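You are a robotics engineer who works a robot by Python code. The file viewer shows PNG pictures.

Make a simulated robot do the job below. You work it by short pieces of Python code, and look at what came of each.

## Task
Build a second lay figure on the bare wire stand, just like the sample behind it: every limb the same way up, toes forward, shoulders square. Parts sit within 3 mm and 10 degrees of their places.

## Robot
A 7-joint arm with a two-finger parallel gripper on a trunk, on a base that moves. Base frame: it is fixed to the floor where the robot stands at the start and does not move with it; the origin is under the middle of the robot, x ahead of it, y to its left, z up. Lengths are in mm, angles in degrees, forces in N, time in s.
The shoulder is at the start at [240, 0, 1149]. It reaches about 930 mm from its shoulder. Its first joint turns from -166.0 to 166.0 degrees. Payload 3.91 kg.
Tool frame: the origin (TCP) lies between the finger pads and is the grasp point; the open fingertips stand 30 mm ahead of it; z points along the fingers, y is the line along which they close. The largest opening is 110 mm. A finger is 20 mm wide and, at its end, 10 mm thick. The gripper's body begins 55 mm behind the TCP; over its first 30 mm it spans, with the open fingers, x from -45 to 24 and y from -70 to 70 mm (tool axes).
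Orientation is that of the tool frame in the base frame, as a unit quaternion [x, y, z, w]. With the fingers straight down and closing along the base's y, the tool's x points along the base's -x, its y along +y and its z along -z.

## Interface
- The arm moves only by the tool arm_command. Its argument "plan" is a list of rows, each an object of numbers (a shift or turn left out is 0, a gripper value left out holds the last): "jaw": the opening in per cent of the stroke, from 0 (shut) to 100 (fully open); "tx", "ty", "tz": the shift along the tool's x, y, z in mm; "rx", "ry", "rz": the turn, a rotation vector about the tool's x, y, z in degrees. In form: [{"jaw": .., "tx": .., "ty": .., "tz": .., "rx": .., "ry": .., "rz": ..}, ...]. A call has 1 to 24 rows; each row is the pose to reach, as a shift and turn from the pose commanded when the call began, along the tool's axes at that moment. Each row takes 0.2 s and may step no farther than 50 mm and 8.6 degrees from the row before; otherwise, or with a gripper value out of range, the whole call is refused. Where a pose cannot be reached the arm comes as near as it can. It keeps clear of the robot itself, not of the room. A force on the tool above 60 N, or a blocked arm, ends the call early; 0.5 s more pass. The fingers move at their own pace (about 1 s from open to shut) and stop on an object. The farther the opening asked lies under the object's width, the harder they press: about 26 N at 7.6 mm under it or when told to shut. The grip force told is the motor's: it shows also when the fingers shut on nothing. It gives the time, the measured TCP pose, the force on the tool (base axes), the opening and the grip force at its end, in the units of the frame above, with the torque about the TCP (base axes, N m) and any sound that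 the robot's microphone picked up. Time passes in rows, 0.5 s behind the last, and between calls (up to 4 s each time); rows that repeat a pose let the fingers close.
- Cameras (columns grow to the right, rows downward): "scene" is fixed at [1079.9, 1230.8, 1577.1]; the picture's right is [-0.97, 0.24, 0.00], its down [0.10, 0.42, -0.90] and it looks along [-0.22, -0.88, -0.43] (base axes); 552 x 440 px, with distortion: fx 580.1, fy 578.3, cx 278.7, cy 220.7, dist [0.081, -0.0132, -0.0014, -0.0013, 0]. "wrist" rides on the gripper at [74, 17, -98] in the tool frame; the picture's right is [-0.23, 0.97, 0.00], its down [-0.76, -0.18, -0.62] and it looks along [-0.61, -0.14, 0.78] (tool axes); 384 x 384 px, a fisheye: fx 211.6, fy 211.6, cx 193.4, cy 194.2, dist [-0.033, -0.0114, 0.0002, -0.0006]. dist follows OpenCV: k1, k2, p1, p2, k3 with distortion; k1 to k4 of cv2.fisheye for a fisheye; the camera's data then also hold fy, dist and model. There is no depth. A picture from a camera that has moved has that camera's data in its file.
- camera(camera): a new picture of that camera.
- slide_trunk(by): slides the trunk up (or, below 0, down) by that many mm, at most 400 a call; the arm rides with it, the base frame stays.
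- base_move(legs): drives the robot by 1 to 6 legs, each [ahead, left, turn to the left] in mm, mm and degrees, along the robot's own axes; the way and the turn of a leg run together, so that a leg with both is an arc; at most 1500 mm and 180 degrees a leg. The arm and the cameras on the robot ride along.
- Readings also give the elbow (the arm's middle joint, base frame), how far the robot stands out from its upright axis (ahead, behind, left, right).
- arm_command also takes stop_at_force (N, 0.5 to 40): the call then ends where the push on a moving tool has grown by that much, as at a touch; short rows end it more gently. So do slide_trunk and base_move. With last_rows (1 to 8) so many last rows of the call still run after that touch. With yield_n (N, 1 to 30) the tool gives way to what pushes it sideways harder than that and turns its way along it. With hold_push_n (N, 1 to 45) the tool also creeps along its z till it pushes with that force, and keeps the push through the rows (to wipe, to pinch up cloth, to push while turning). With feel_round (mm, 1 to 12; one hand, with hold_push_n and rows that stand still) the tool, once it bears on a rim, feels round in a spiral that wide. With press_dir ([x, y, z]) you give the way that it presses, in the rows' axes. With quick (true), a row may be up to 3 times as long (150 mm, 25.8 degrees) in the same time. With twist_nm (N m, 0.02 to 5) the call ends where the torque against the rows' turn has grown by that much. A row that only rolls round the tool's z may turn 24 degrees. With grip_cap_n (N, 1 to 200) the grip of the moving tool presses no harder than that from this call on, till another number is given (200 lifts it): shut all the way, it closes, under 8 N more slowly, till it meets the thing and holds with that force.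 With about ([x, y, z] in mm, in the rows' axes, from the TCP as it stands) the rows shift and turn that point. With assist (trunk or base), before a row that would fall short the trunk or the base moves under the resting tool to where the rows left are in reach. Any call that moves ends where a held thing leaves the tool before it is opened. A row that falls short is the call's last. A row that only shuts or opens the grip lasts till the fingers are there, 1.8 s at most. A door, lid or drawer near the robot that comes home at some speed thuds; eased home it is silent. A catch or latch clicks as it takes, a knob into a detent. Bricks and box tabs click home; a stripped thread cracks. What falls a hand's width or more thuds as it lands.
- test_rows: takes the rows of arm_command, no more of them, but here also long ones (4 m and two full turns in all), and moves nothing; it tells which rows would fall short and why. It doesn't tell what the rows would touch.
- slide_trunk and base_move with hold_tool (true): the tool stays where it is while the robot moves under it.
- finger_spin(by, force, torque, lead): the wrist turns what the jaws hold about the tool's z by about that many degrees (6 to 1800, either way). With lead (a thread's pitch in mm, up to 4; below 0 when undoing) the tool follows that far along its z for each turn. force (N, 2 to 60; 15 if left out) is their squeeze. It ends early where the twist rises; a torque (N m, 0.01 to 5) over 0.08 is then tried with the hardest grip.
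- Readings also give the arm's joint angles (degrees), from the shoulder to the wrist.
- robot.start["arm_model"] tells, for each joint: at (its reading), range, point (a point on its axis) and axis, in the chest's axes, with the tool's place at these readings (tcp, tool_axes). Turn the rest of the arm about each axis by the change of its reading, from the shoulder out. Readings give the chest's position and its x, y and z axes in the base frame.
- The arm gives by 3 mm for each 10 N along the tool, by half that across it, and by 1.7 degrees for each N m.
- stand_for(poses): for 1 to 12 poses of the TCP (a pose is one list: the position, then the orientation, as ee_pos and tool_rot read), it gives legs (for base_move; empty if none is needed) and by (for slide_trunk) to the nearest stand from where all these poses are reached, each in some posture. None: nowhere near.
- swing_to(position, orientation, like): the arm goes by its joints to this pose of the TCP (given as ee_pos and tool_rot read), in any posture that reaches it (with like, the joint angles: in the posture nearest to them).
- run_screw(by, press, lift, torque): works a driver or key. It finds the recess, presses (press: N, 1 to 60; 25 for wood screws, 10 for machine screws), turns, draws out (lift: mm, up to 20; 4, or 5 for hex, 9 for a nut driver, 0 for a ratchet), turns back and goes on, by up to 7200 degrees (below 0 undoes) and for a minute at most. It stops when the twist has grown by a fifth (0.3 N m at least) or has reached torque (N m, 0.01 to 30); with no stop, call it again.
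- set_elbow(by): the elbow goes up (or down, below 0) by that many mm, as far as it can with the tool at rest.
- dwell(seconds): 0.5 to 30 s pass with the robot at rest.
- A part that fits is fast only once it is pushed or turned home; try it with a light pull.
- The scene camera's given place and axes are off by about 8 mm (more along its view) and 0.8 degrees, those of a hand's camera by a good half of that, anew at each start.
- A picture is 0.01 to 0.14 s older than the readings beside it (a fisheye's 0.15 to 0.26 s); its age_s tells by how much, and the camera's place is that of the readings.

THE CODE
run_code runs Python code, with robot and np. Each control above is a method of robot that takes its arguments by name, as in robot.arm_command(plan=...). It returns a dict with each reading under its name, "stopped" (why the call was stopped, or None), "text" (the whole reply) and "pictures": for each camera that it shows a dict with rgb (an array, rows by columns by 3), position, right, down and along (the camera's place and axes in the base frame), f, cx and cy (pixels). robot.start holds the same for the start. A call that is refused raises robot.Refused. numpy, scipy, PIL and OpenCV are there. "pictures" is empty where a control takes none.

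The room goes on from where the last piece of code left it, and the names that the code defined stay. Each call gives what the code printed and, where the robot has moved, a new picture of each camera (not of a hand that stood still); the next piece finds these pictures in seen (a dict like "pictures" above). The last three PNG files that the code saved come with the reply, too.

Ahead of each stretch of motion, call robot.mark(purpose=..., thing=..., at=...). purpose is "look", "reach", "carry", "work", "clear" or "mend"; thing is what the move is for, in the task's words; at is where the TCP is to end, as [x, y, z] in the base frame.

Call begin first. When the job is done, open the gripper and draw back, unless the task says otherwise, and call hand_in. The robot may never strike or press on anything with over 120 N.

Request:
begin()

```text
The code runs in /workdir/runs/start0.
clock: 0.0
ee_pos: [372.0, -274.6, 1154.3]
tool_rot: [0.0, 1.0, 0.0, 0.0]
wrist_force: [0.0, 0.0, 1.5]
moment: [0.03, 0.01, 0.0]
grip_width: 110.0
finger_force: 0.0
joint angles: [-2.0, 100.0, 56.5, 129.6, -120.3, -107.9, -135.5]
elbow: [592.7, -16.0, 1232.0]
trunk travel left (down, up): [-664.0, 18.0]
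robot x, y, heading: [0.1, -2.3, -0.0]
stands out: [665.0, 340.0, 340.0, 345.0]
chest position: [140.8, -0.5, 1149.0]
chest axes: [[1.0, 0.0, 0.0], [0.0, 1.0, 0.0], [0.0, 0.0, 1.0]]
at 0 s; pictures: scene, wrist
```

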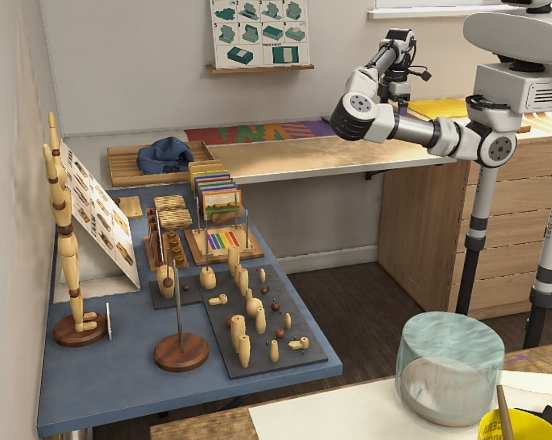

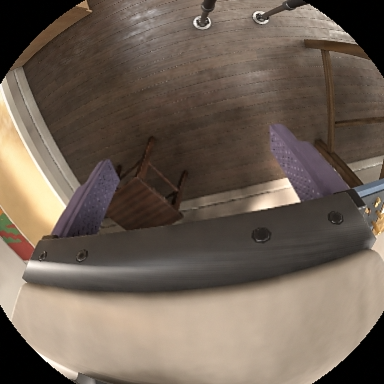

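```python
from PIL import Image
import cv2, json
print({k:v for k,v in robot.start.items() if k not in('pictures',)})
for k,p in robot.start['pictures'].items():
    print(k,{a:b for a,b in p.items() if a!='rgb'})
def crop(img,box,s,name):
    im=Image.fromarray(img).crop(box); im=im.resize((int(im.width*s),int(im.height*s)),Image.LANCZOS); im.save(name)
sc=robot.start['pictures']['scene']
crop(sc['rgb'],(30,100,350,420),3.5,'a.png')
crop(sc['rgb'],(140,235,340,390),6,'b.png')
```

```text
{'stopped': None, 'text': 'clock: 0.0\nee_pos: [372.0, -274.6, 1154.3]\ntool_rot: [0.0, 1.0, 0.0, 0.0]\nwrist_force: [0.0, 0.0, 1.5]\nmoment: [0.03, 0.01, 0.0]\ngrip_width: 110.0\nfinger_force: 0.0\njoint angles: [-2.0, 100.0, 56.5, 129.6, -120.3, -107.9, -135.5]\nelbow: [592.7, -16.0, 1232.0]\ntrunk travel left (down, up): [-664.0, 18.0]\nrobot x, y, heading: [0.1, -2.3, -0.0]\nstands out: [665.0, 340.0, 340.0, 345.0]\nchest position: [140.8, -0.5, 1149.0]\nchest axes: [[1.0, 0.0, 0.0], [0.0, 1.0, 0.0], [0.0, 0.0, 1.0]]', 'clock': 0.0, 'ee_pos': [372.0, -274.6, 1154.3], 'tool_rot': [0.0, 1.0, 0.0, 0.0], 'wrist_force': [0.0, 0.0, 1.5], 'moment': [0.03, 0.01, 0.0], 'grip_width': 110.0, 'finger_force': 0.0, 'joint angles': [-2.0, 100.0, 56.5, 129.6, -120.3, -107.9, -135.5], 'elbow': [592.7, -16.0, 1232.0], 'trunk travel left (down, up)': [-664.0, 18.0], 'robot x, y, heading': [0.1, -2.3, -0.0], 'stands out': [665.0, 340.0, 340.0, 345.0], 'chest position': [140.8, -0.5, 1149.0], 'chest axes': [[1.0, 0.0, 0.0], [0.0, 1.0, 0.0], [0.0, 0.0, 1.0]], 'arm_model': {'at': [-1.99, 100.03, 56.47, 129.55, -120.35, -107.95, -135.5], 'range': [[-164.0, 164.0], [-66.0, 124.0], [-147.0, 147.0], [2.0, 147.0], [-164.0, 164.0], [-115.0, 115.0], [-172.0, 172.0]], 'point': [[100.0, 0.0, 100.0], [100.0, 0.0,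 0.0], [206.3, 3.7, 18.8], [451.9, -17.2, 81.9], [399.0, -111.9, 134.4], [232.9, -275.1, 209.9], [232.9, -275.1, 139.9]], 'axis': [[0.0, 0.0, -1.0], [0.0347, -0.9994, 0.0], [0.9841, 0.0342, 0.1742], [0.1643, -0.547, -0.8209], [-0.6785, -0.6667, 0.3085], [-0.7009, 0.7132, -0.0001], [-0.0002, -0.0003, -1.0]], 'slides': [False, False, False, False, False, False, False], 'tcp': [232.9, -275.1, 4.9], 'tool_axes': [[-1.0, -0.0001, 0.0002], [-0.0001, 1.0, -0.0003], [-0.0002, -0.0003, -1.0]]}}
scene {'position': array([1079.9, 1230.8, 1577.1]), 'right': array([-0.9696,  0.2446,  0.    ]), 'down': array([ 0.1047,  0.4151, -0.9037]), 'along': array([-0.221 , -0.8763, -0.4281]), 'f': 580.1, 'cx': 278.7, 'cy': 220.7, 'fy': 578.3, 'dist': array([ 0.081 , -0.0132, -0.0014, -0.0013,  0.    ]), 'model': 'radial', 'age_s': 0.048}
wrist {'position': array([ 298.2, -258.3, 1252.9]), 'right': array([ 2.280e-01,  9.737e-01, -4.000e-04]), 'down': array([ 0.761 , -0.178 ,  0.6238]), 'along': array([ 0.6073, -0.1426, -0.7816]), 'f': 211.6, 'cx': 193.4, 'cy': 194.2, 'fy': 211.6, 'dist': array([-0.033 , -0.0114,  0.0002, -0.0006]), 'model': 'fisheye', 'age_s': 0.17}
at 0 s; pictures: a.png, b.png
```

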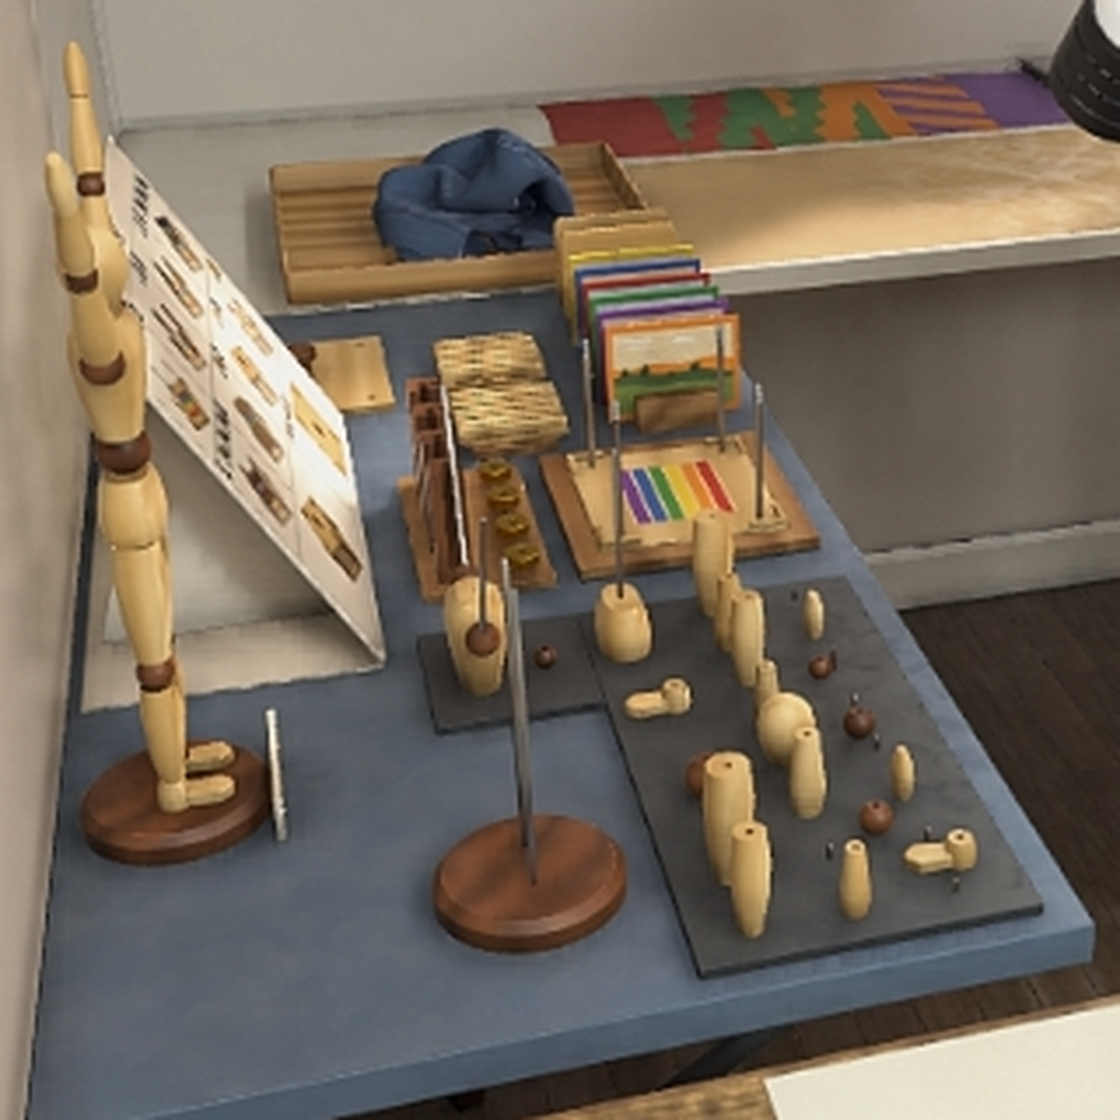

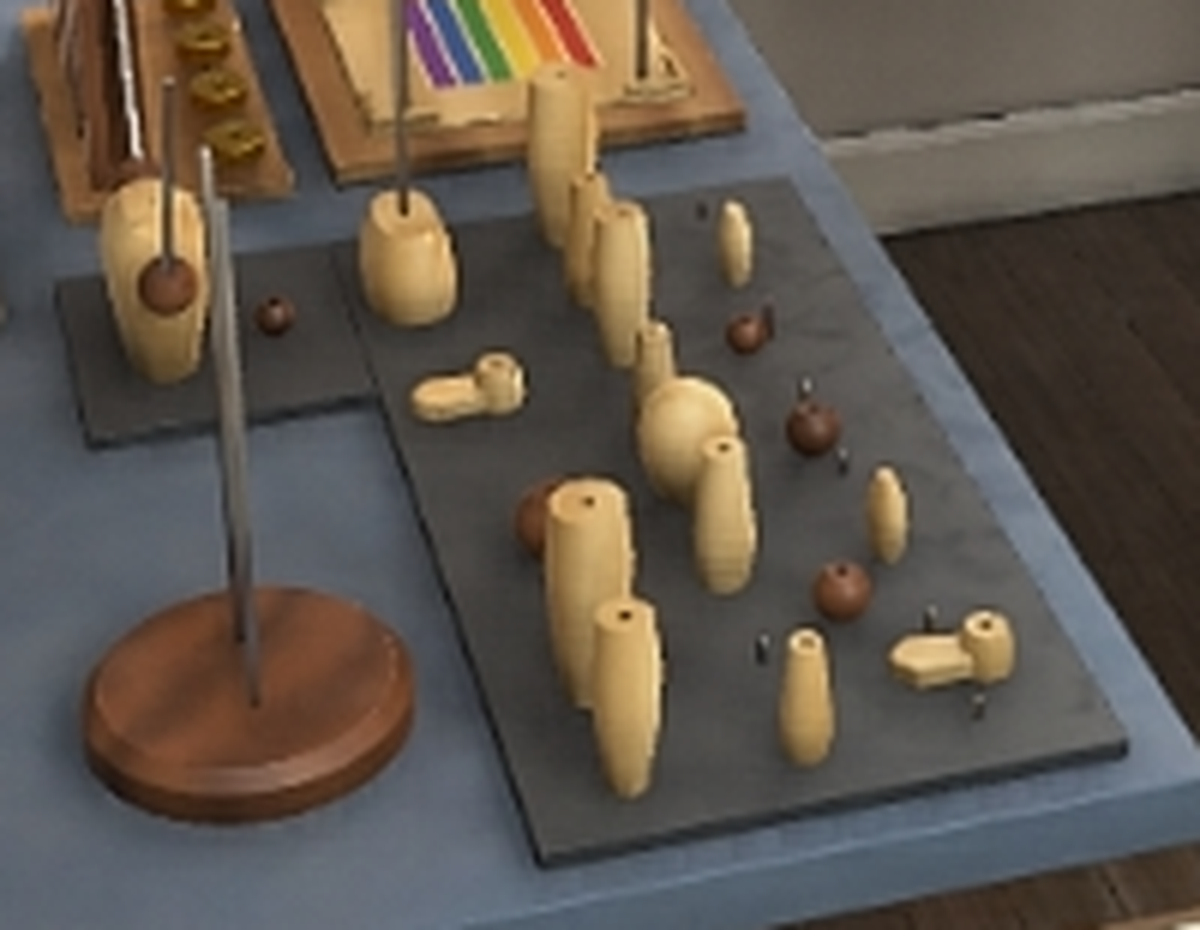

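```python
from scipy.spatial.transform import Rotation as R
def ray(p,u,v):
    K=np.array([[p['f'],0,p['cx']],[0,p['fy'],p['cy']],[0,0,1.]])
    pt=np.array([[[u,v]]],float)
    if p['model']=='fisheye':
        x=(u-p['cx'])/p['f']; y=(v-p['cy'])/p['fy']; td=np.hypot(x,y); k=p['dist']; t=td
        for _ in range(20):
            f=t*(1+k[0]*t**2+k[1]*t**4+k[2]*t**6+k[3]*t**8)-td
            df=1+3*k[0]*t**2+5*k[1]*t**4+7*k[2]*t**6+9*k[3]*t**8
            t-=f/df
        s=np.sin(t)/max(td,1e-9); d=np.array([x*s,y*s,np.cos(t)])
    else:
        x,y=cv2.undistortPoints(pt,K,np.array(p['dist'])).ravel(); d=np.array([x,y,1.])
    w=d[0]*np.array(p['right'])+d[1]*np.array(p['down'])+d[2]*np.array(p['along'])
    return np.array(p['position'],float), w/np.linalg.norm(w)
def proj(p,P):
    P=np.atleast_2d(np.array(P,float))-p['position']
    c=np.stack([P@p['right'],P@p['down'],P@p['along']],1)
    k=p['dist']
    if p['model']=='fisheye':
        r=np.hypot(c[:,0],c[:,1]); t=np.arctan2(r,c[:,2]); td=t*(1+k[0]*t**2+k[1]*t**4+k[2]*t**6+k[3]*t**8)
        s=td/np.maximum(r,1e-9); x=c[:,0]*s; y=c[:,1]*s
    else:
        a=c[:,0]/c[:,2]; b=c[:,1]/c[:,2]; r2=a*a+b*b; g=1+k[0]*r2+k[1]*r2**2+k[4]*r2**3
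        x=a*g+2*k[2]*a*b+k[3]*(r2+2*a*a); y=b*g+k[2]*(r2+2*b*b)+2*k[3]*a*b
    return np.stack([x*p['f']+p['cx'],y*p['fy']+p['cy']],1)
def onz(p,u,v,z):
    o,d=ray(p,u,v); return o+d*(z-o[2])/d[2]
for z in (700,750,800,850,900):
    print(z,[onz(sc,*uv,z).round() for uv in [(181,350),(81,328),(229,378),(327,360),(272,265),(342,365),(40,422)]])
ims=[robot.camera(camera='scene')['pictures']['scene']['rgb'].astype(float) for i in range(8)]
print(np.std(ims,axis=0).mean())
avg=np.mean(ims,0).round().astype(np.uint8)
crop(avg,(30,105,130,235),8,'a.png')
crop(avg,(30,225,130,355),8,'b.png')
crop(avg,(140,200,240,380),6,'c.png')
```

```text
700 [array([1030.,   81.,  700.]), array([1264.,  -72.,  700.]), array([936., 207., 700.]), array([704., 202., 700.]), array([ 724., -264.,  700.]), array([676., 227., 700.]), array([1324.,  238.,  700.])]
750 [array([1033.,  146.,  750.]), array([1253.,    2.,  750.]), array([944., 266., 750.]), array([725., 261., 750.]), array([ 744., -178.,  750.]), array([699., 285., 750.]), array([1310.,  295.,  750.])]
800 [array([1036.,  212.,  800.]), array([1243.,   76.,  800.]), array([953., 324., 800.]), array([747., 319., 800.]), array([765., -93., 800.]), array([722., 342., 800.]), array([1296.,  352.,  800.])]
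850 [array([1039.,  277.,  850.]), array([1232.,  151.,  850.]), array([961., 382., 850.]), array([768., 378., 850.]), array([785.,  -8., 850.]), array([745., 399., 850.]), array([1282.,  408.,  850.])]
900 [array([1042.,  343.,  900.]), array([1222.,  225.,  900.]), array([969., 441., 900.]), array([790., 437., 900.]), array([805.,  77., 900.]), array([768., 456., 900.]), array([1268.,  465.,  900.])]
0.6903481300981317
at 0 s; pictures: a.png, b.png, c.png
```

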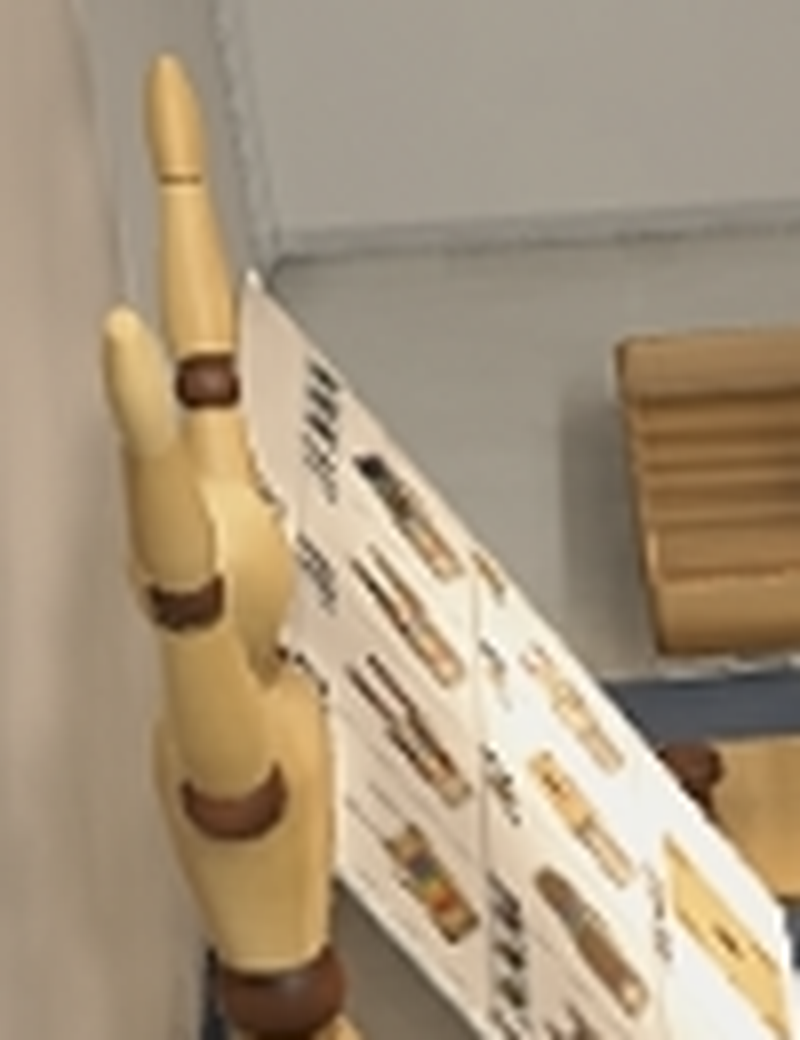

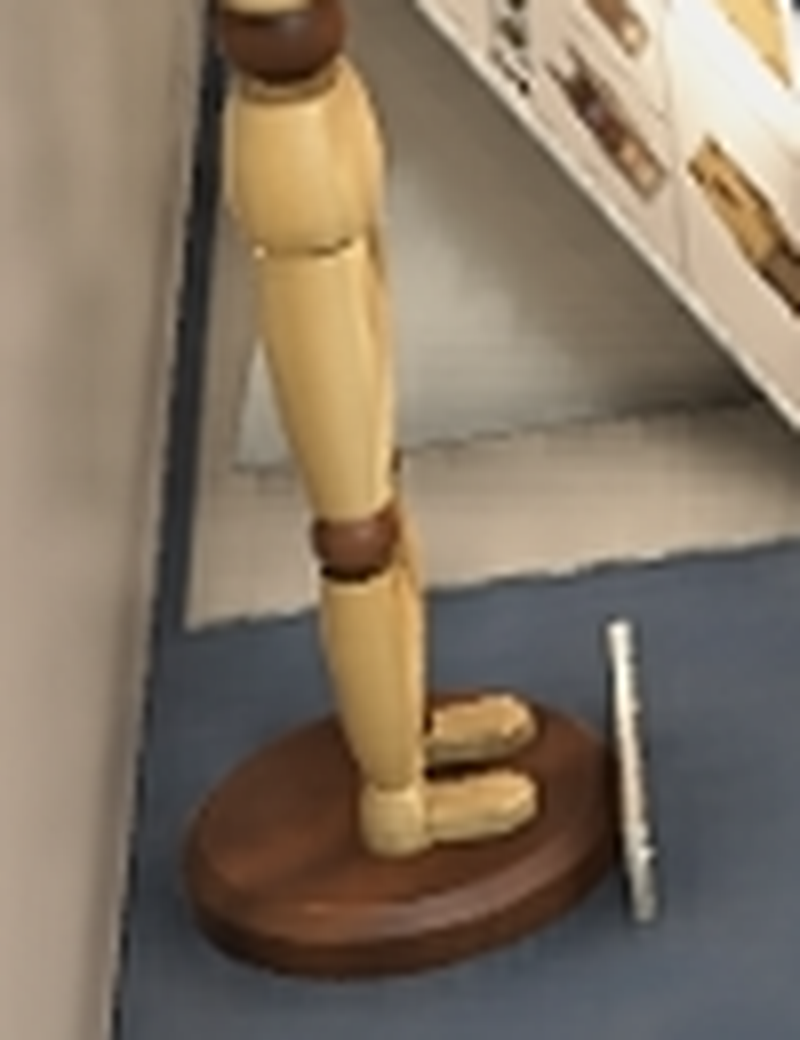

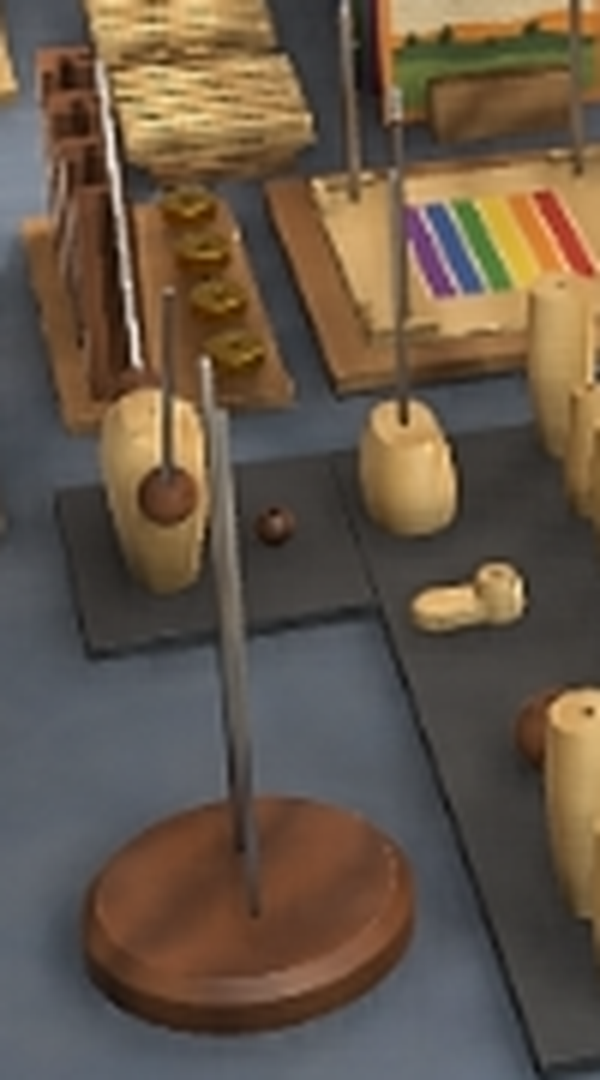

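```python
wr=robot.start['pictures']['wrist']
crop(wr['rgb'],(304,140,384,260),9,'a.png')
crop(avg,(300,0,552,360),3,'b.png')
o,d1=ray(sc,342,365); _,d2=ray(sc,272,265); n=np.cross(d1,d2)
for uv in [(360,187),(380,182),(370,184.5)]:
    ow,dw=ray(wr,*uv); t=((o-ow)@n)/(dw@n); print(ow+t*dw)
```

```text
[740.31192786 224.43718097 811.66350187]
[734.00427433 333.57101816 819.2195511 ]
[737.23406739 276.37649702 815.12683021]
at 0 s; pictures: a.png, b.png
```

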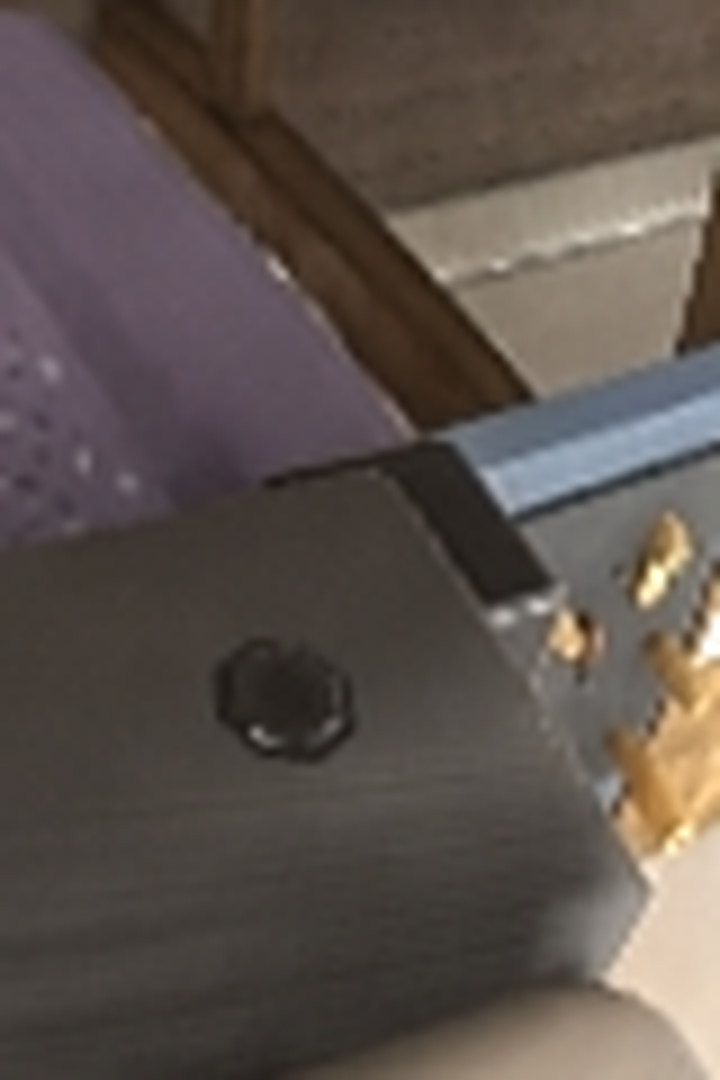

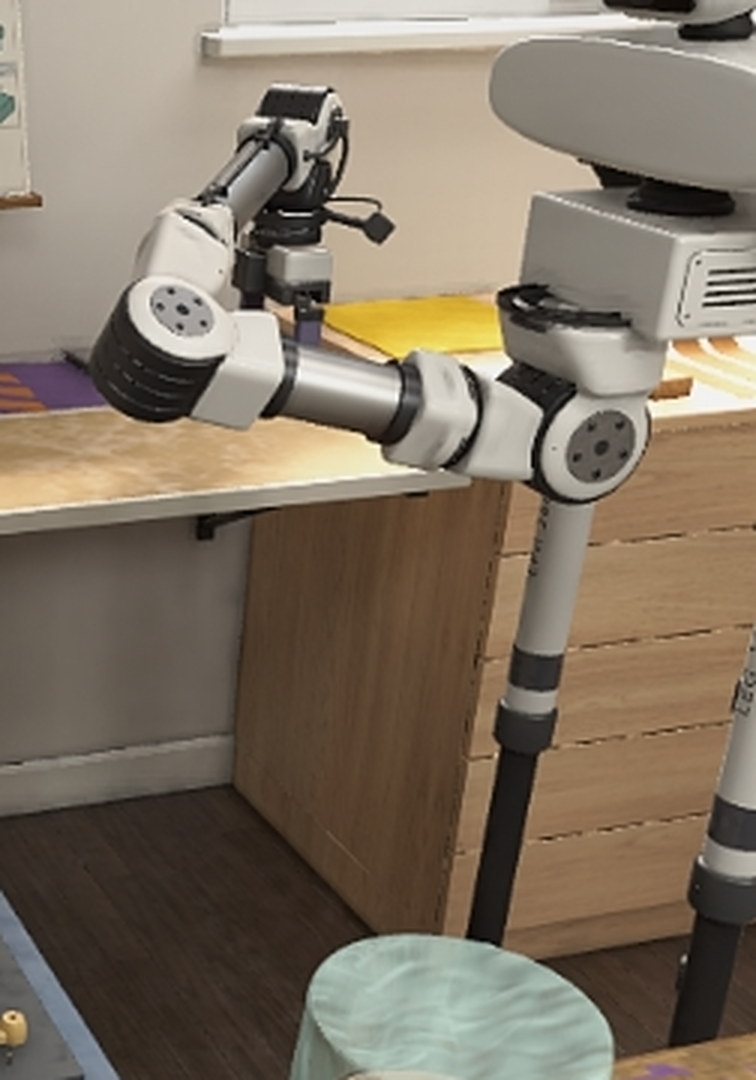

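```python
for uv in [(360.2,191.7),(383,183.4)]:
    ow,dw=ray(wr,*uv); t=((o-ow)@n)/(dw@n); print(ow+t*dw)
Z=825
pts={'stand':(181,352),'sample':(81,332),'mat_c1':(229,378),'mat_c2':(327,360),'mat_c3':(272,265),'mat4':(149,283),'mat5':(155,308),'footA':(224,301),'footB':(305,346),'pelvis':(208,286),'chest':(167,295),'shinB':(245,366),'thighB':(240,351),'thighA':(234,275)}
for k,uv in pts.items(): print(k,onz(sc,*uv,Z).round())
AM=robot.start['arm_model']
q0=np.array(AM['at']); PT=np.array(AM['point']); AX=np.array(AM['axis']); AX/=np.linalg.norm(AX,axis=1)[:,None]; RNG=np.array(AM['range'])
def fk(q,chest):
    Rm=np.eye(3); t=np.zeros(3); js=[]
    for i in range(7):
        js.append(Rm@PT[i]+t+chest)
        Ri=R.from_rotvec(AX[i]*np.radians(q[i]-q0[i])).as_matrix()
        t=t+Rm@(PT[i]-Ri@PT[i]); Rm=Rm@Ri
    return Rm@np.array(AM['tcp'])+t+chest, Rm@np.array(AM['tool_axes']).T, np.array(js)
def ori(yaw,pitch,roll=0):
    # tool z heads along yaw, pitched below level; tool x (camera side) up
    y,p=np.radians(yaw),np.radians(pitch)
    z=np.array([np.cos(y)*np.cos(p),np.sin(y)*np.cos(p),-np.sin(p)])
    x=np.array([np.cos(y)*np.sin(p),np.sin(y)*np.sin(p),np.cos(p)])
    M=np.stack([x,np.cross(z,x),z],1)
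    return M@R.from_euler('z',roll,degrees=True).as_matrix()
from scipy.optimize import least_squares
def ik(P,M,qi,chest,w=0.02):
    def f(q):
        p,m,_=fk(q,chest)
        return np.r_[p-P,np.degrees(R.from_matrix(m@M.T).as_rotvec())*3,(q-qi)*w]
    r=least_squares(f,np.clip(qi,RNG[:,0]+1e-3,RNG[:,1]-1e-3),bounds=(RNG[:,0],RNG[:,1]))
    return r.x,np.linalg.norm(r.fun[:6])
ch=np.array([140.8,-.5,1149])
rs=np.random.RandomState(0)
for P,M in [((720,200,1050),ori(0,20)),((1037,240,870),ori(0,30))]:
    print(P)
    q,e=ik(np.array(P),M,q0,ch); print('near',q.round(),round(e,1),fk(q,ch)[2][3].round())
    for i in range(10):
        q,e=ik(np.array(P),M,rs.uniform(RNG[:,0],RNG[:,1]),ch,0.002); print(q.round(),round(e,1),fk(q,ch)[2][3].round())
```

```text
[748.80670727 218.21033771 825.46210913]
[737.1771297  347.65255918 827.16819466]
stand [1038.  251.  825.]
sample [1237.  128.  825.]
mat_c1 [957. 353. 825.]
mat_c2 [758. 349. 825.]
mat_c3 [775. -51. 825.]
mat4 [1088.  -39.  825.]
mat5 [1080.   76.  825.]
footA [923.  87. 825.]
footB [788. 295. 825.]
pelvis [950.  11. 825.]
chest [1050.   27.  825.]
shinB [920. 326. 825.]
thighB [921. 278. 825.]
thighA [880. -25. 825.]
(720, 200, 1050)
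near [ -50.   19.   16.  133.  -34.  -84. -168.] 0.0 [346. 109. 821.]
[  74.  -66.  -77.  134. -164.   35.  -76.] 66.9 [186. 322. 995.]
[ 23.  40. -67. 133. 164. 100.  46.] 0.0 [474. -65. 880.]
[-164.   -7. -147.  147.  -96.  103.  -16.] 329.3 [308. -40. 796.]
[ -43.   90.  134.    2.  164. -107. -109.] 250.9 [ 522.  226. 1123.]
[   3.   24.  -42.  133.  -26.  -94. -151.] 0.0 [414.  13. 832.]
[ 31.  93. -96. 133.  19. -99. -80.] 0.0 [ 567. -157. 1163.]
[ 164.  -24.  147.  128.  -47.  -98. -150.] 50.1 [402.  66. 832.]
[ -32.   19.   -4.  133.  -32.  -87. -163.] 0.0 [366.  80. 819.]
[  29.   54.  -78.  133.   -6. -103. -119.] 0.0 [ 515. -115.  942.]
[-156.  -66.   88.  131. -164.  115. -172.] 325.8 [ 555. -103. 1001.]
(1037, 240, 870)
near [ -41.   59.   54.   48.  -51.  -32. -172.] 0.0 [502. 188. 984.]
[ 164.  -65.  147.   26.  -16.  -44. -126.] 28.1 [ 561.  111. 1023.]
[-164.  -66.   99.   64. -164.   43.   65.] 44.8 [ 569.  -58. 1008.]
[  -9.   54.  -32.   48.  -13.  -48. -135.] 0.0 [544.  64. 962.]
[ 139.  -60. -126.   48.  -51.  -32. -172.] 0.0 [502. 189. 985.]
[ 135.  -66. -108.   48.  120.   26.   -0.] 0.0 [ 501.  210. 1013.]
[-14.  52. -17.  48. 161.  46.  38.] 0.0 [534.  84. 954.]
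[-33. 102. 147.  61. 164.  16. 172.] 196.0 [ 552.  178. 1194.]
[   3.   76.  -95.   48.   22.  -45. -101.] 0.0 [ 591.   14. 1059.]
[-164.  -66.   97.   65.   10.  -44. -110.] 43.4 [ 568.  -58. 1006.]
[-44.  64.  68.  48. 122.  28.   1.] 0.0 [ 501.  206. 1006.]
at 0 s; pictures: none, as the robot has not moved
```

```python
for k,uv in {'leftleg':(306,44),'rleg':(152,138),'rleg2':(185,172),'foot1':(202,23),'foot2':(261,17),'wall':(240,200),'tleg':(318,143),'wall2':(380,58)}.items(): print(k,onz(wr,*uv,0).round())
for z in (750,825,900): print(z,[onz(sc,*uv,z).round() for uv in [(152,427),(250,405),(552,346),(450,390)]])
crop(wr['rgb'],(0,0,384,260),3,'a.png')
print(robot.stand_for(poses=[[1037,255,1330]+list(R.from_matrix(ori(0,30)).as_quat()),[790,295,850]+list(R.from_matrix(ori(0,40)).as_quat()),[1037,275,870]+list(R.from_matrix(ori(-60,40)).as_quat())]))
```

```text
leftleg [286. 450.   0.]
rleg [ 758. -642.    0.]
rleg2 [1064. -499.    0.]
foot1 [ 112. -167.    0.]
foot2 [107. 180.   0.]
wall [1412. -142.    0.]
tleg [1013.  509.    0.]
wall2 [ 283. 1235.    0.]
750 [array([1107.,  364.,  750.]), array([917., 354., 750.]), array([217., 332., 750.]), array([512., 410., 750.])]
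825 [array([1105.,  442.,  825.]), array([932., 434., 825.]), array([295., 413., 825.]), array([563., 484., 825.])]
900 [array([1102.,  521.,  900.]), array([947., 513., 900.]), array([373., 495., 900.]), array([615., 559., 900.])]
{'stopped': None, 'text': 'legs: [[375.0, 0.0, 0.0]]\nby: 0.0', 'legs': [[375.0, 0.0, 0.0]], 'by': 0.0, 'pictures': {}}
at 0 s; pictures: scene, wrist, a.png
```

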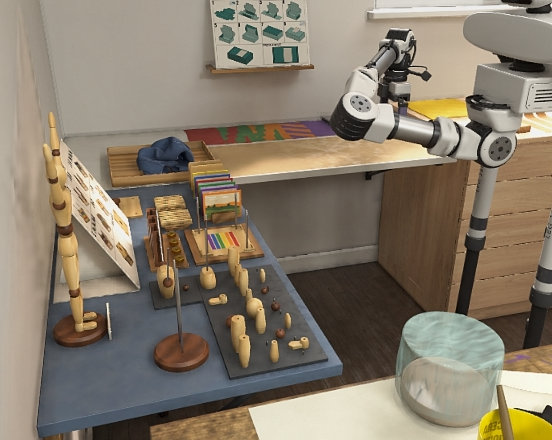

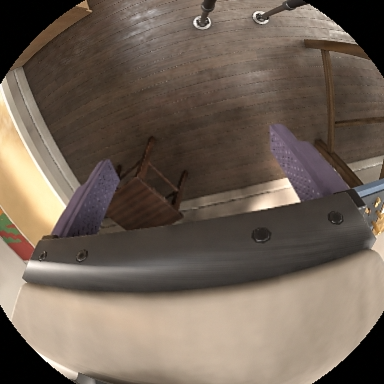

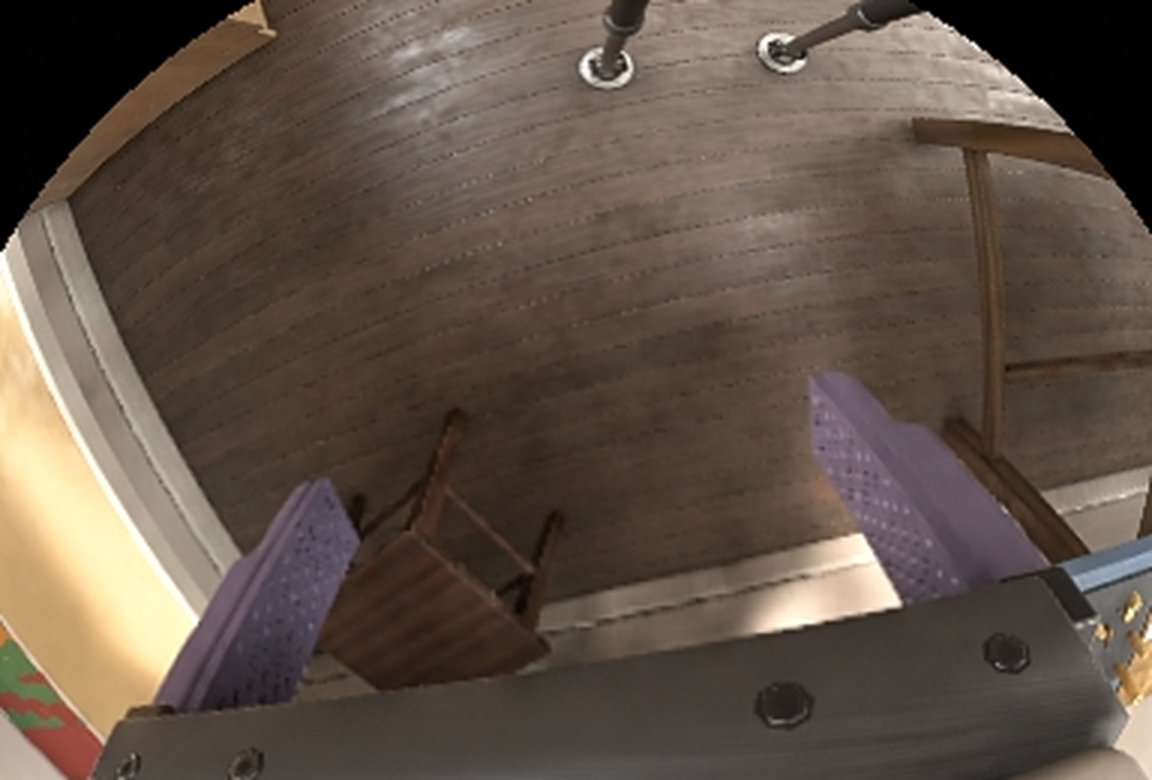

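```python
def Q(M): return [float(a) for a in R.from_matrix(M).as_quat()]
def c6(u,v): return (140+u/6-.42,235+v/6-.42)
rough={'thighA':(565,240),'uarmA':(590,300),'shinA':(622,360),'farmA':(655,425),'head':(690,495),'uarmB':(725,582),'thighB':(595,700),'shinB':(630,790),'farmB':(808,755),'handA':(737,282),'handB':(888,557),'elbA':(746,345),'kneeA':(813,445),'kneeB':(843,610),'elbB':(275,327),'waist':(548,548),'footA':(500,402),'toeA':(415,412),'footB':(988,670),'toeB':(893,675),'pelvis':(412,305),'chest':(165,360)}
for k,uv in rough.items(): print(k,onz(sc,*c6(*uv),830).round())
for P,M in [((1037,310,1340),ori(0,30)),((790,295,850),ori(0,40)),((790,20,850),ori(0,40)),((1037,275,900),ori(-60,40)),((1037,275,1150),ori(-60,40)),((1037,237,900),ori(60,40)),((1037,275,850),ori(-90,40))]:
    print(P,robot.stand_for(poses=[list(P)+Q(M)])['text'].replace('\n',' '))
```

```text
thighA [881. -19. 830.]
uarmA [880.  31. 830.]
shinA [876.  78. 830.]
farmA [872. 126. 830.]
head [869. 175. 830.]
uarmB [868. 231. 830.]
thighB [925. 285. 830.]
shinB [922. 333. 830.]
farmB [862. 330. 830.]
handA [819.  32. 830.]
handB [808. 230. 830.]
elbA [826.  80. 830.]
kneeA [817. 155. 830.]
kneeB [831. 257. 830.]
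elbB [1005.   20.  830.]
waist [925. 195. 830.]
footA [927.  96. 830.]
toeA [960.  95. 830.]
footB [791. 302. 830.]
toeB [824. 296. 830.]
pelvis [950.  17. 830.]
chest [1050.   34.  830.]
(1037, 310, 1340) legs: [[225.0, 75.0, 0.0]] by: 0.0
(790, 295, 850) legs: [] by: 0.0
(790, 20, 850) legs: [] by: 0.0
(1037, 275, 900) legs: [[375.0, 0.0, 0.0]] by: 0.0
(1037, 275, 1150) legs: [[375.0, 0.0, 0.0]] by: 0.0
(1037, 237, 900) legs: [[150.0, 75.0, 0.0]] by: 0.0
(1037, 275, 850) legs: [[375.0, 75.0, 0.0]] by: 0.0
at 0 s; pictures: scene, wrist
```

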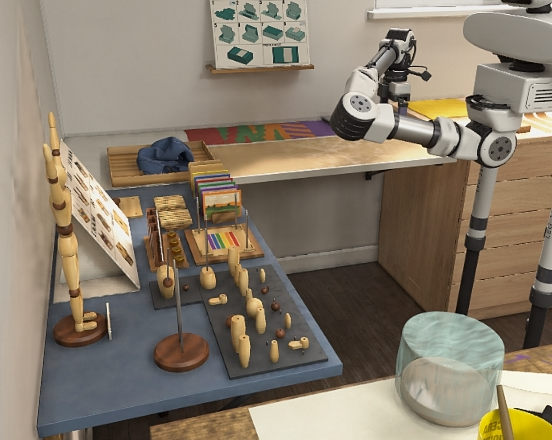

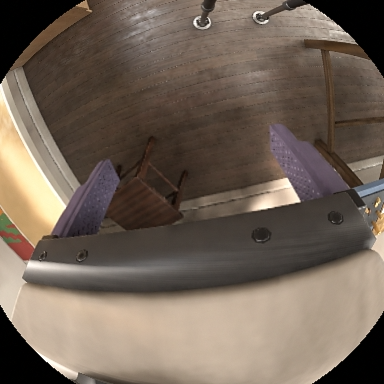

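```python
LOG=[]; PICS=[]
def keep(r,tag=''):
    global cur
    if 'ee_pos' in r: cur=r; LOG.append((tag,{k:v for k,v in r.items() if k not in('pictures','text')}))
    return r
def snap(tag):
    r=robot.camera(camera='wrist'); p=r['pictures']['wrist']; p['tag']=tag; p['ee']=np.array(cur['ee_pos']); p['q']=np.array(cur['tool_rot']); p['jaw']=cur['grip_width']; PICS.append(p); return p
robot.mark(purpose='reach',thing='foot',at=[622,-275,1154])
r=keep(robot.base_move(legs=[[250,0,0]]),'base'); print(r['text'])
p=snap('base')
print(robot.camera(camera='wrist')['text'])
```

```text
clock: 2.2
ee_pos: [623.3, -274.8, 1154.2]
tool_rot: [0.0, 1.0, 0.0, 0.0]
wrist_force: [-1.3, 0.5, 0.2]
moment: [-0.01, -0.02, 0.0]
grip_width: 110.0
finger_force: 0.1
joint angles: [-2.0, 100.0, 56.5, 129.6, -120.3, -107.9, -135.5]
elbow: [840.9, -18.7, 1230.5]
trunk travel left (down, up): [-664.0, 18.0]
robot x, y, heading: [252.4, 0.4, -0.2]
stands out: [665.0, 340.0, 340.0, 345.0]
chest position: [390.5, 0.2, 1149.4]
chest axes: [[1.0, 0.0, -0.0003], [0.0, 1.0, 0.0], [0.0003, 0.0, 1.0]]
taken
at 2 s; pictures: scene, wrist
```

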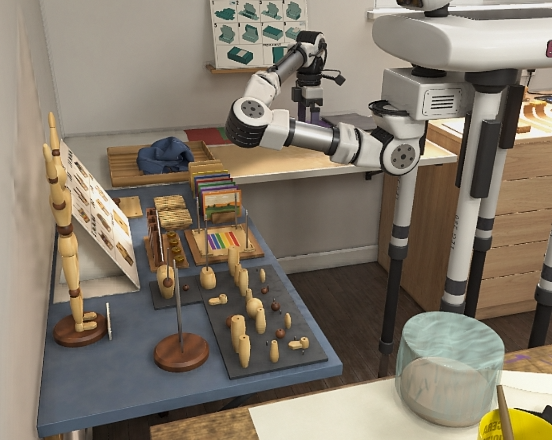

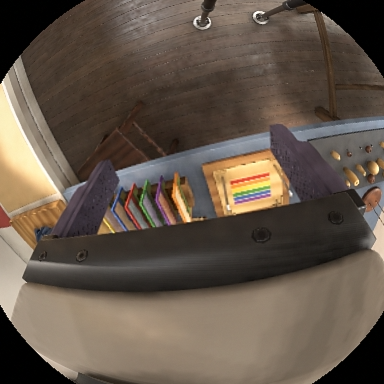

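```python
from scipy.spatial.transform import Slerp
CMD=[np.array([622.3,-275.,1154.2]),R.from_quat([0,1,0,0]).as_matrix()]
def interp(P0,M0,P1,M1,step,astep,ease=False):
    a=np.degrees(R.from_matrix(M0.T@M1).magnitude()); n=max(1,int(np.ceil(max(np.linalg.norm(P1-P0)/step,a/astep)-1e-6)))
    rv=R.from_matrix(M0.T@M1).as_rotvec()
    return [(P0+(P1-P0)*i/n, M0@R.from_rotvec(rv*i/n).as_matrix()) for i in range(1,n+1)]
def torows(poses,jaws=None,base=None):
    P0,M0=base or CMD; rows=[]
    for i,(P,M) in enumerate(poses):
        t=M0.T@(P-P0); rv=np.degrees(R.from_matrix(M0.T@M).as_rotvec())
        row=dict(tx=t[0],ty=t[1],tz=t[2],rx=rv[0],ry=rv[1],rz=rv[2]); row={k:round(float(v),3) for k,v in row.items()}
        if jaws is not None and jaws[i] is not None: row['jaw']=float(np.clip(jaws[i]/1.1,0,100))
        rows.append(row)
    return rows
def simq(poses,q,chest,every=1):
    out=[]
    for P,M in poses:
        q,e=ik(P,M,q,chest,0.05); out.append((q,e))
    return out
ch=np.array([390.5,0,1149.4]); qn=np.array(cur['joint angles'])
V=ori(180,90)
way=[(np.array([880,150,1090.]),V),(np.array([810,300,900.]),V),(np.array([810,300,850.]),ori(90,90)),(np.array([790,300,850.]),ori(0,90)),(np.array([790,300,850.]),ori(0,40)),(np.array([1037,237,1100.]),ori(0,40)),(np.array([1037,275,900.]),ori(-60,40))]
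P,M=CMD; q=qn
for P1,M1 in way:
    o_=simq(interp(P,M,P1,M1,45,8),q,ch); q=o_[-1][0]; print(P1,q.round(),round(max(e for _,e in o_),1),fk(q,ch)[2][3].round()); P,M=P1,M1
print(robot.test_rows(plan=torows(way[:2]))['text'])
print(robot.test_rows(plan=torows(way))['text'])
```

```text
[ 880.  150. 1090.] [ -75.   86.   64.  116.  -98. -115.  -42.] 0.0 [ 615.  340. 1139.]
[810. 300. 900.] [-101.   71.   85.  116.  -75. -103.  -12.] 0.0 [ 458.  341. 1034.]
[810. 300. 850.] [-102.   76.   96.  115.  -75.  -91.   77.] 0.0 [ 451.  348. 1058.]
[790. 300. 850.] [-104.   83.  101.  117.  -79.  -84.  166.] 0.0 [ 435.  354. 1101.]
[790. 300. 850.] [-130.   81.  116.  129.  -60.  -27.  172.] 0.0 [ 285.  290. 1081.]
[1037.  237. 1100.] [-87.  95.  81. 112. -74. -51. 148.] 0.0 [ 541.  356. 1189.]
[1037.  275.  900.] [-60. 109. 147.  69. -20.  59. 117.] 44.9 [ 685.  292. 1236.]
every row is in reach
would fall short: row 4, 5 (row 4: joint 6, 7 at its end (1 is at the shoulder); short by 1.0 mm and 8.0 degrees; another posture of the arm reaches the last pose; with assist the robot looks for a place from which the rows are in reach)
at 2 s; pictures: scene, wrist
```

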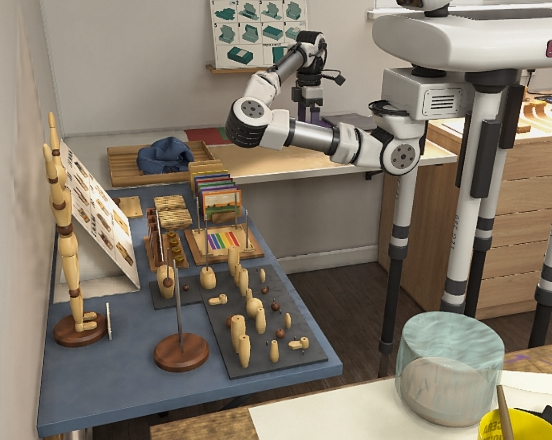

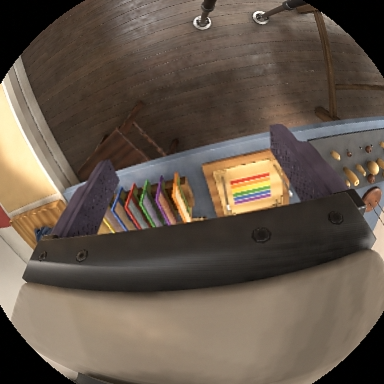

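```python
Pl=np.array([880,170,1070.])
def ikE(P,M,qi,chest,ez):
    def f(q):
        p,m,js=fk(q,chest)
        return np.r_[p-P,np.degrees(R.from_matrix(m@M.T).as_rotvec())*3,(js[3][2]-ez)*0.1]
    r=least_squares(f,np.clip(qi,RNG[:,0]+1e-3,RNG[:,1]-1e-3),bounds=(RNG[:,0],RNG[:,1]))
    return r.x,np.linalg.norm(r.fun[:6])
for ez in (1180,1250,1320):
    ql,e=ikE(Pl,V,np.array([30,100,-90,110,100,-100,80.]),ch,ez); print(ez,ql.round(),round(e,2),fk(ql,ch)[2][3].round())
ql,e=ikE(Pl,V,np.array([30,100,-90,110,100,-100,80.]),ch,1220)
for t in np.linspace(0,1,9):
    p_,m_,js=fk(qn+(ql-qn)*t,ch); print(p_.round(),m_[:,2].round(1),js[3].round(),js[5].round())
way=[(np.array([810,300,900.]),V),(np.array([810,300,850.]),ori(-90,90)),(np.array([790,300,850.]),ori(0,90)),(np.array([790,300,850.]),ori(0,40)),(np.array([1037,237,1100.]),ori(0,40)),(np.array([1037,275,860.]),ori(0,40)),(np.array([1037,237,900.]),ori(60,40)),(np.array([870,80,1000.]),ori(0,40)),(np.array([810,30,850.]),ori(0,40)),(np.array([1020,310,1340.]),ori(0,40))]
P,M=Pl,V; q=ql
for P1,M1 in way:
    o_=simq(interp(P,M,P1,M1,45,8),q,ch); q=o_[-1][0]; print(P1,q.round(),round(max(e for _,e in o_),1),fk(q,ch)[2][3].round()); P,M=P1,M1
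```

```text
1180 [  34.   93.  -73.  116.  101. -104.   84.] 0.0 [ 808. -171. 1180.]
1250 [ 37. 105. -80. 116. 108. -92.  81.] 0.0 [ 788. -179. 1250.]
1320 [ 38. 118. -87. 116. 117. -80.  76.] 0.0 [ 761. -169. 1320.]
[ 623. -275. 1154.] [-0. -0. -1.] [ 842.  -17. 1231.] [ 623. -275. 1359.]
[ 652. -345. 1279.] [ 0.3 -0.6 -0.8] [ 839.  -39. 1239.] [ 599. -224. 1436.]
[ 679. -330. 1450.] [ 0.4 -0.9 -0.2] [ 835.  -59. 1244.] [ 590. -151. 1494.]
[ 725. -216. 1591.] [ 0.6 -0.7  0.3] [ 830.  -77. 1246.] [ 602.  -65. 1526.]
[ 798.  -42. 1635.] [ 0.8 -0.3  0.5] [ 826.  -95. 1246.] [ 635.   22. 1530.]
[ 883.  118. 1559.] [1.  0.1 0.3] [ 821. -113. 1243.] [ 686.   98. 1504.]
[ 941.  208. 1394.] [ 0.9  0.3 -0.3] [ 815. -133. 1237.] [ 751.  153. 1449.]
[ 940.  214. 1209.] [ 0.6  0.2 -0.8] [ 808. -154. 1229.] [ 819.  178. 1371.]
[ 880.  170. 1070.] [-0.  0. -1.] [ 797. -178. 1220.] [ 880.  170. 1275.]
[810. 300. 900.] [ 15.  89. -96. 116.  86. -85. 102.] 0.0 [ 847.  -58. 1140.]
[810. 300. 850.] [  14.   89. -104.  115.   83.  -78.   12.] 0.0 [ 848.  -51. 1133.]
[790. 300. 850.] [  12.   92. -106.  117.   84.  -75.  -74.] 0.0 [ 850.  -43. 1153.]
[790. 300. 850.] [  -7.   96. -124.  129.   42. -101.  -35.] 0.0 [ 844.   73. 1169.]
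[1037.  237. 1100.] [ 25. 121. -99. 112.  64. -71. -82.] 0.0 [ 789. -100. 1328.]
[1037.  275.  860.] [  10.   97. -120.  103.   37.  -71.  -65.] 0.0 [ 850.  -34. 1177.]
[1037.  237.  900.] [  28.  111. -127.  105.   18.   -4.  -90.] 0.0 [ 807. -139. 1256.]
[ 870.   80. 1000.] [  48.  124. -103.  147.   52.  -70.  -63.] 26.9 [ 719. -202. 1344.]
[810.  30. 850.] [  43.   96. -143.  147.    0.  -90.  -51.] 45.4 [ 768. -231. 1160.]
[1020.  310. 1340.] [  11.  124.  -76.   84.   74.  -94. -107.] 42.2 [ 785.  -24. 1358.]
at 2 s; pictures: none, as the robot has not moved
```

```python
def tcp_for(G,M,d=18): return np.array(G,float)-M[:,2]*d
keys={'footV180':((815,298,840),ori(180,90)),'footV0':((815,298,840),ori(0,90)),'footAV180':((950,95,840),ori(180,90)),'footAV0':((790,120,840),ori(0,90)),'foot40':((790,298,840),ori(0,40)),'footA40':((790,120,840),ori(0,40)),
'low0':((1010,255,855),ori(0,40)),'top0':((1037,255,1170),ori(0,40)),'shinA':((876,78,900),ori(0,40)),'shinL':((1037,273,930),ori(-60,40)),'shinLtop':((1037,273,1170),ori(-60,40)),'shinR':((1037,237,930),ori(60,40)),'shinRtop':((1037,237,1170),ori(60,40)),
'thighA':((881,-19,915),ori(0,45)),'pelvL':((950,17,865),ori(-90,40)),'pelvLtop':((1037,255,1130),ori(-90,40)),'pelvR':((950,17,865),ori(90,40)),'pelvRtop':((1037,255,1130),ori(90,40)),'chest':((1050,34,870),ori(0,35)),'chesttop':((1037,255,1300),ori(0,35)),'uarmA':((880,31,890),ori(0,45)),'handA':((819,32,860),ori(0,45)),'handA-45':((819,32,860),ori(-45,45)),'handA45':((819,32,860),ori(45,45)),'armtop':((1037,310,1400),ori(0,40)),'armtopR':((1037,200,1400),ori(0,40))}
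seeds={'R-':[30,100,-110,110,60,-80,-60],'R+':[30,100,-110,110,-120,80,100],'L-':[-80,90,90,110,-70,-70,120],'L+':[-80,90,90,110,100,70,0]}
def ikM(P,M,qi,chest,fam):
    mid=RNG.mean(1); half=(RNG[:,1]-RNG[:,0])/2
    lo,hi=RNG[:,0].copy(),RNG[:,1].copy()
    if fam[0]=='R': hi[2]=-30
    else: lo[2]=30
    if fam[1]=='-': hi[5]=0
    else: lo[5]=0
    def f(q):
        p,m,js=fk(q,chest)
        return np.r_[p-P,np.degrees(R.from_matrix(m@M.T).as_rotvec())*3,max(0,1100-js[3][2])*0.05,((q-mid)/half)**5]
    best=None
    for d7 in (0,120,-120):
        q=np.array(qi,float); q[6]+=d7
        r=least_squares(f,np.clip(q,lo+1e-3,hi-1e-3),bounds=(lo,hi),max_nfev=60)
        if best is None or r.cost<best.cost: best=r
    return best.x,np.linalg.norm(best.fun[:6])
for k,(G,M) in keys.items():
    s=k.ljust(10)
    for fam in ('R-','L+'):
        q,e=ikM(tcp_for(G,M),M,seeds[fam],ch,fam); s+=f' | {fam} {q.round().astype(int).tolist()} e{e:.0f} {fk(q,ch)[2][3].round().astype(int).tolist()}'
    print(s)
```

```text
footV180   | R- [14, 88, -102, 114, 83, -80, 101] e0 [847, -56, 1131] | L+ [-98, 93, 105, 114, 94, 75, 164] e0 [471, 361, 1157]
footV0     | R- [14, 88, -102, 114, 83, -80, -79] e0 [847, -56, 1131] | L+ [-99, 89, 103, 114, 96, 79, -16] e0 [466, 361, 1136]
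footAV180  | R- [42, 88, -101, 109, 84, -80, 67] e0 [779, -217, 1130] | L+ [-65, 89, 102, 109, 95, 78, 136] e0 [671, 313, 1138]
footAV0    | R- [46, 89, -106, 136, 78, -80, -88] e0 [766, -234, 1135] | L+ [-89, 90, 106, 136, 102, 79, -48] e0 [530, 359, 1139]
foot40     | R- [-11, 100, -126, 131, 46, -99, -30] e0 [836, 98, 1192] | L+ [-132, 85, 117, 131, 120, 24, -9] e0 [277, 288, 1100]
footA40    | R- [24, 86, -134, 147, 15, -111, -47] e25 [828, -120, 1100] | L+ [-126, 78, 131, 147, 164, 35, -46] e25 [307, 296, 1052]
low0       | R- [20, 84, -109, 113, 27, -84, -75] e0 [837, -92, 1100] | L+ [-93, 84, 109, 113, 138, 32, -45] e0 [507, 358, 1100]
top0       | R- [22, 104, -76, 107, 58, -95, -98] e0 [825, -98, 1248] | L+ [-84, 88, 64, 107, 103, 69, -23] e0 [557, 356, 1155]
shinA      | R- [53, 84, -113, 147, 20, -92, -80] e18 [732, -265, 1100] | L+ [-96, 84, 113, 147, 156, 56, -69] e18 [485, 358, 1100]
shinL      | R- [-13, 103, -123, 70, 81, -102, -42] e0 [830, 110, 1211] | L+ [-78, 82, 91, 70, 48, 70, 78] e0 [600, 341, 1100]
shinLtop   | R- [-12, 121, -113, 65, 86, -115, -59] e0 [793, 96, 1323] | L+ [-74, 96, 73, 65, 46, 87, 62] e0 [619, 334, 1200]
shinR      | R- [38, 106, -115, 109, 80, -13, -158] e0 [787, -188, 1237] | L+ [-62, 100, 109, 109, 134, 87, -115] e0 [686, 300, 1201]
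shinRtop   | R- [46, 124, -91, 104, 129, -32, 172] e0 [725, -191, 1348] | L+ [-67, 110, 81, 104, 118, 100, -94] e0 [656, 295, 1277]
thighA     | R- [80, 83, -104, 147, 36, -74, -105] e23 [588, -345, 1100] | L+ [-66, 95, 108, 147, 144, 75, -93] e22 [666, 315, 1172]
pelvL      | R- [18, 105, -126, 100, 88, -101, -13] e0 [836, -82, 1221] | L+ [-73, 84, 105, 100, 48, 59, 82] e0 [630, 330, 1100]
pelvLtop   | R- [-26, 120, -147, 45, 116, -115, -48] e9 [777, 160, 1302] | L+ [-57, 104, 101, 38, 24, 108, 99] e0 [711, 275, 1232]
pelvR      | R- [70, 84, -106, 103, 130, -55, 102] e0 [644, -324, 1100] | L+ [-23, 104, 125, 103, 96, 102, -165] e0 [827, 114, 1218]
pelvRtop   | R- [34, 91, -72, 88, 119, -67, 143] e0 [808, -173, 1164] | L+ [-54, 116, 99, 88, 107, 108, -116] e0 [712, 242, 1302]
chest      | R- [56, 84, -112, 123, 15, -65, -89] e0 [716, -278, 1100] | L+ [-67, 83, 111, 123, 164, 57, -83] e1 [660, 315, 1093]
chesttop   | R- [19, 110, -64, 98, 59, -101, -108] e0 [816, -76, 1288] | L+ [-79, 95, 50, 98, 99, 77, -20] e0 [588, 345, 1200]
uarmA      | R- [66, 84, -111, 147, 26, -81, -91] e15 [663, -314, 1100] | L+ [-83, 84, 111, 147, 152, 69, -77] e15 [570, 350, 1102]
handA      | R- [58, 85, -122, 147, 21, -89, -79] e51 [707, -285, 1099] | L+ [-89, 86, 122, 147, 158, 57, -76] e51 [526, 357, 1105]
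handA-45   | R- [26, 106, -126, 144, 58, -100, -14] e0 [819, -129, 1227] | L+ [-106, 85, 117, 144, 111, 34, 6] e0 [424, 352, 1100]
handA45    | R- [86, 99, -124, 147, 32, -24, -136] e5 [546, -355, 1186] | L+ [-44, 100, 125, 147, 135, 104, -154] e4 [769, 226, 1194]
armtop     | R- [0, 116, -59, 71, 56, -108, -121] e0 [805, 28, 1326] | L+ [-70, 105, 42, 71, 95, 90, -6] e0 [630, 311, 1269]
armtopR    | R- [20, 116, -54, 85, 66, -106, -122] e0 [795, -81, 1326] | L+ [-67, 106, 43, 85, 96, 91, -22] e0 [646, 302, 1275]
at 2 s; pictures: none, as the robot has not moved
```

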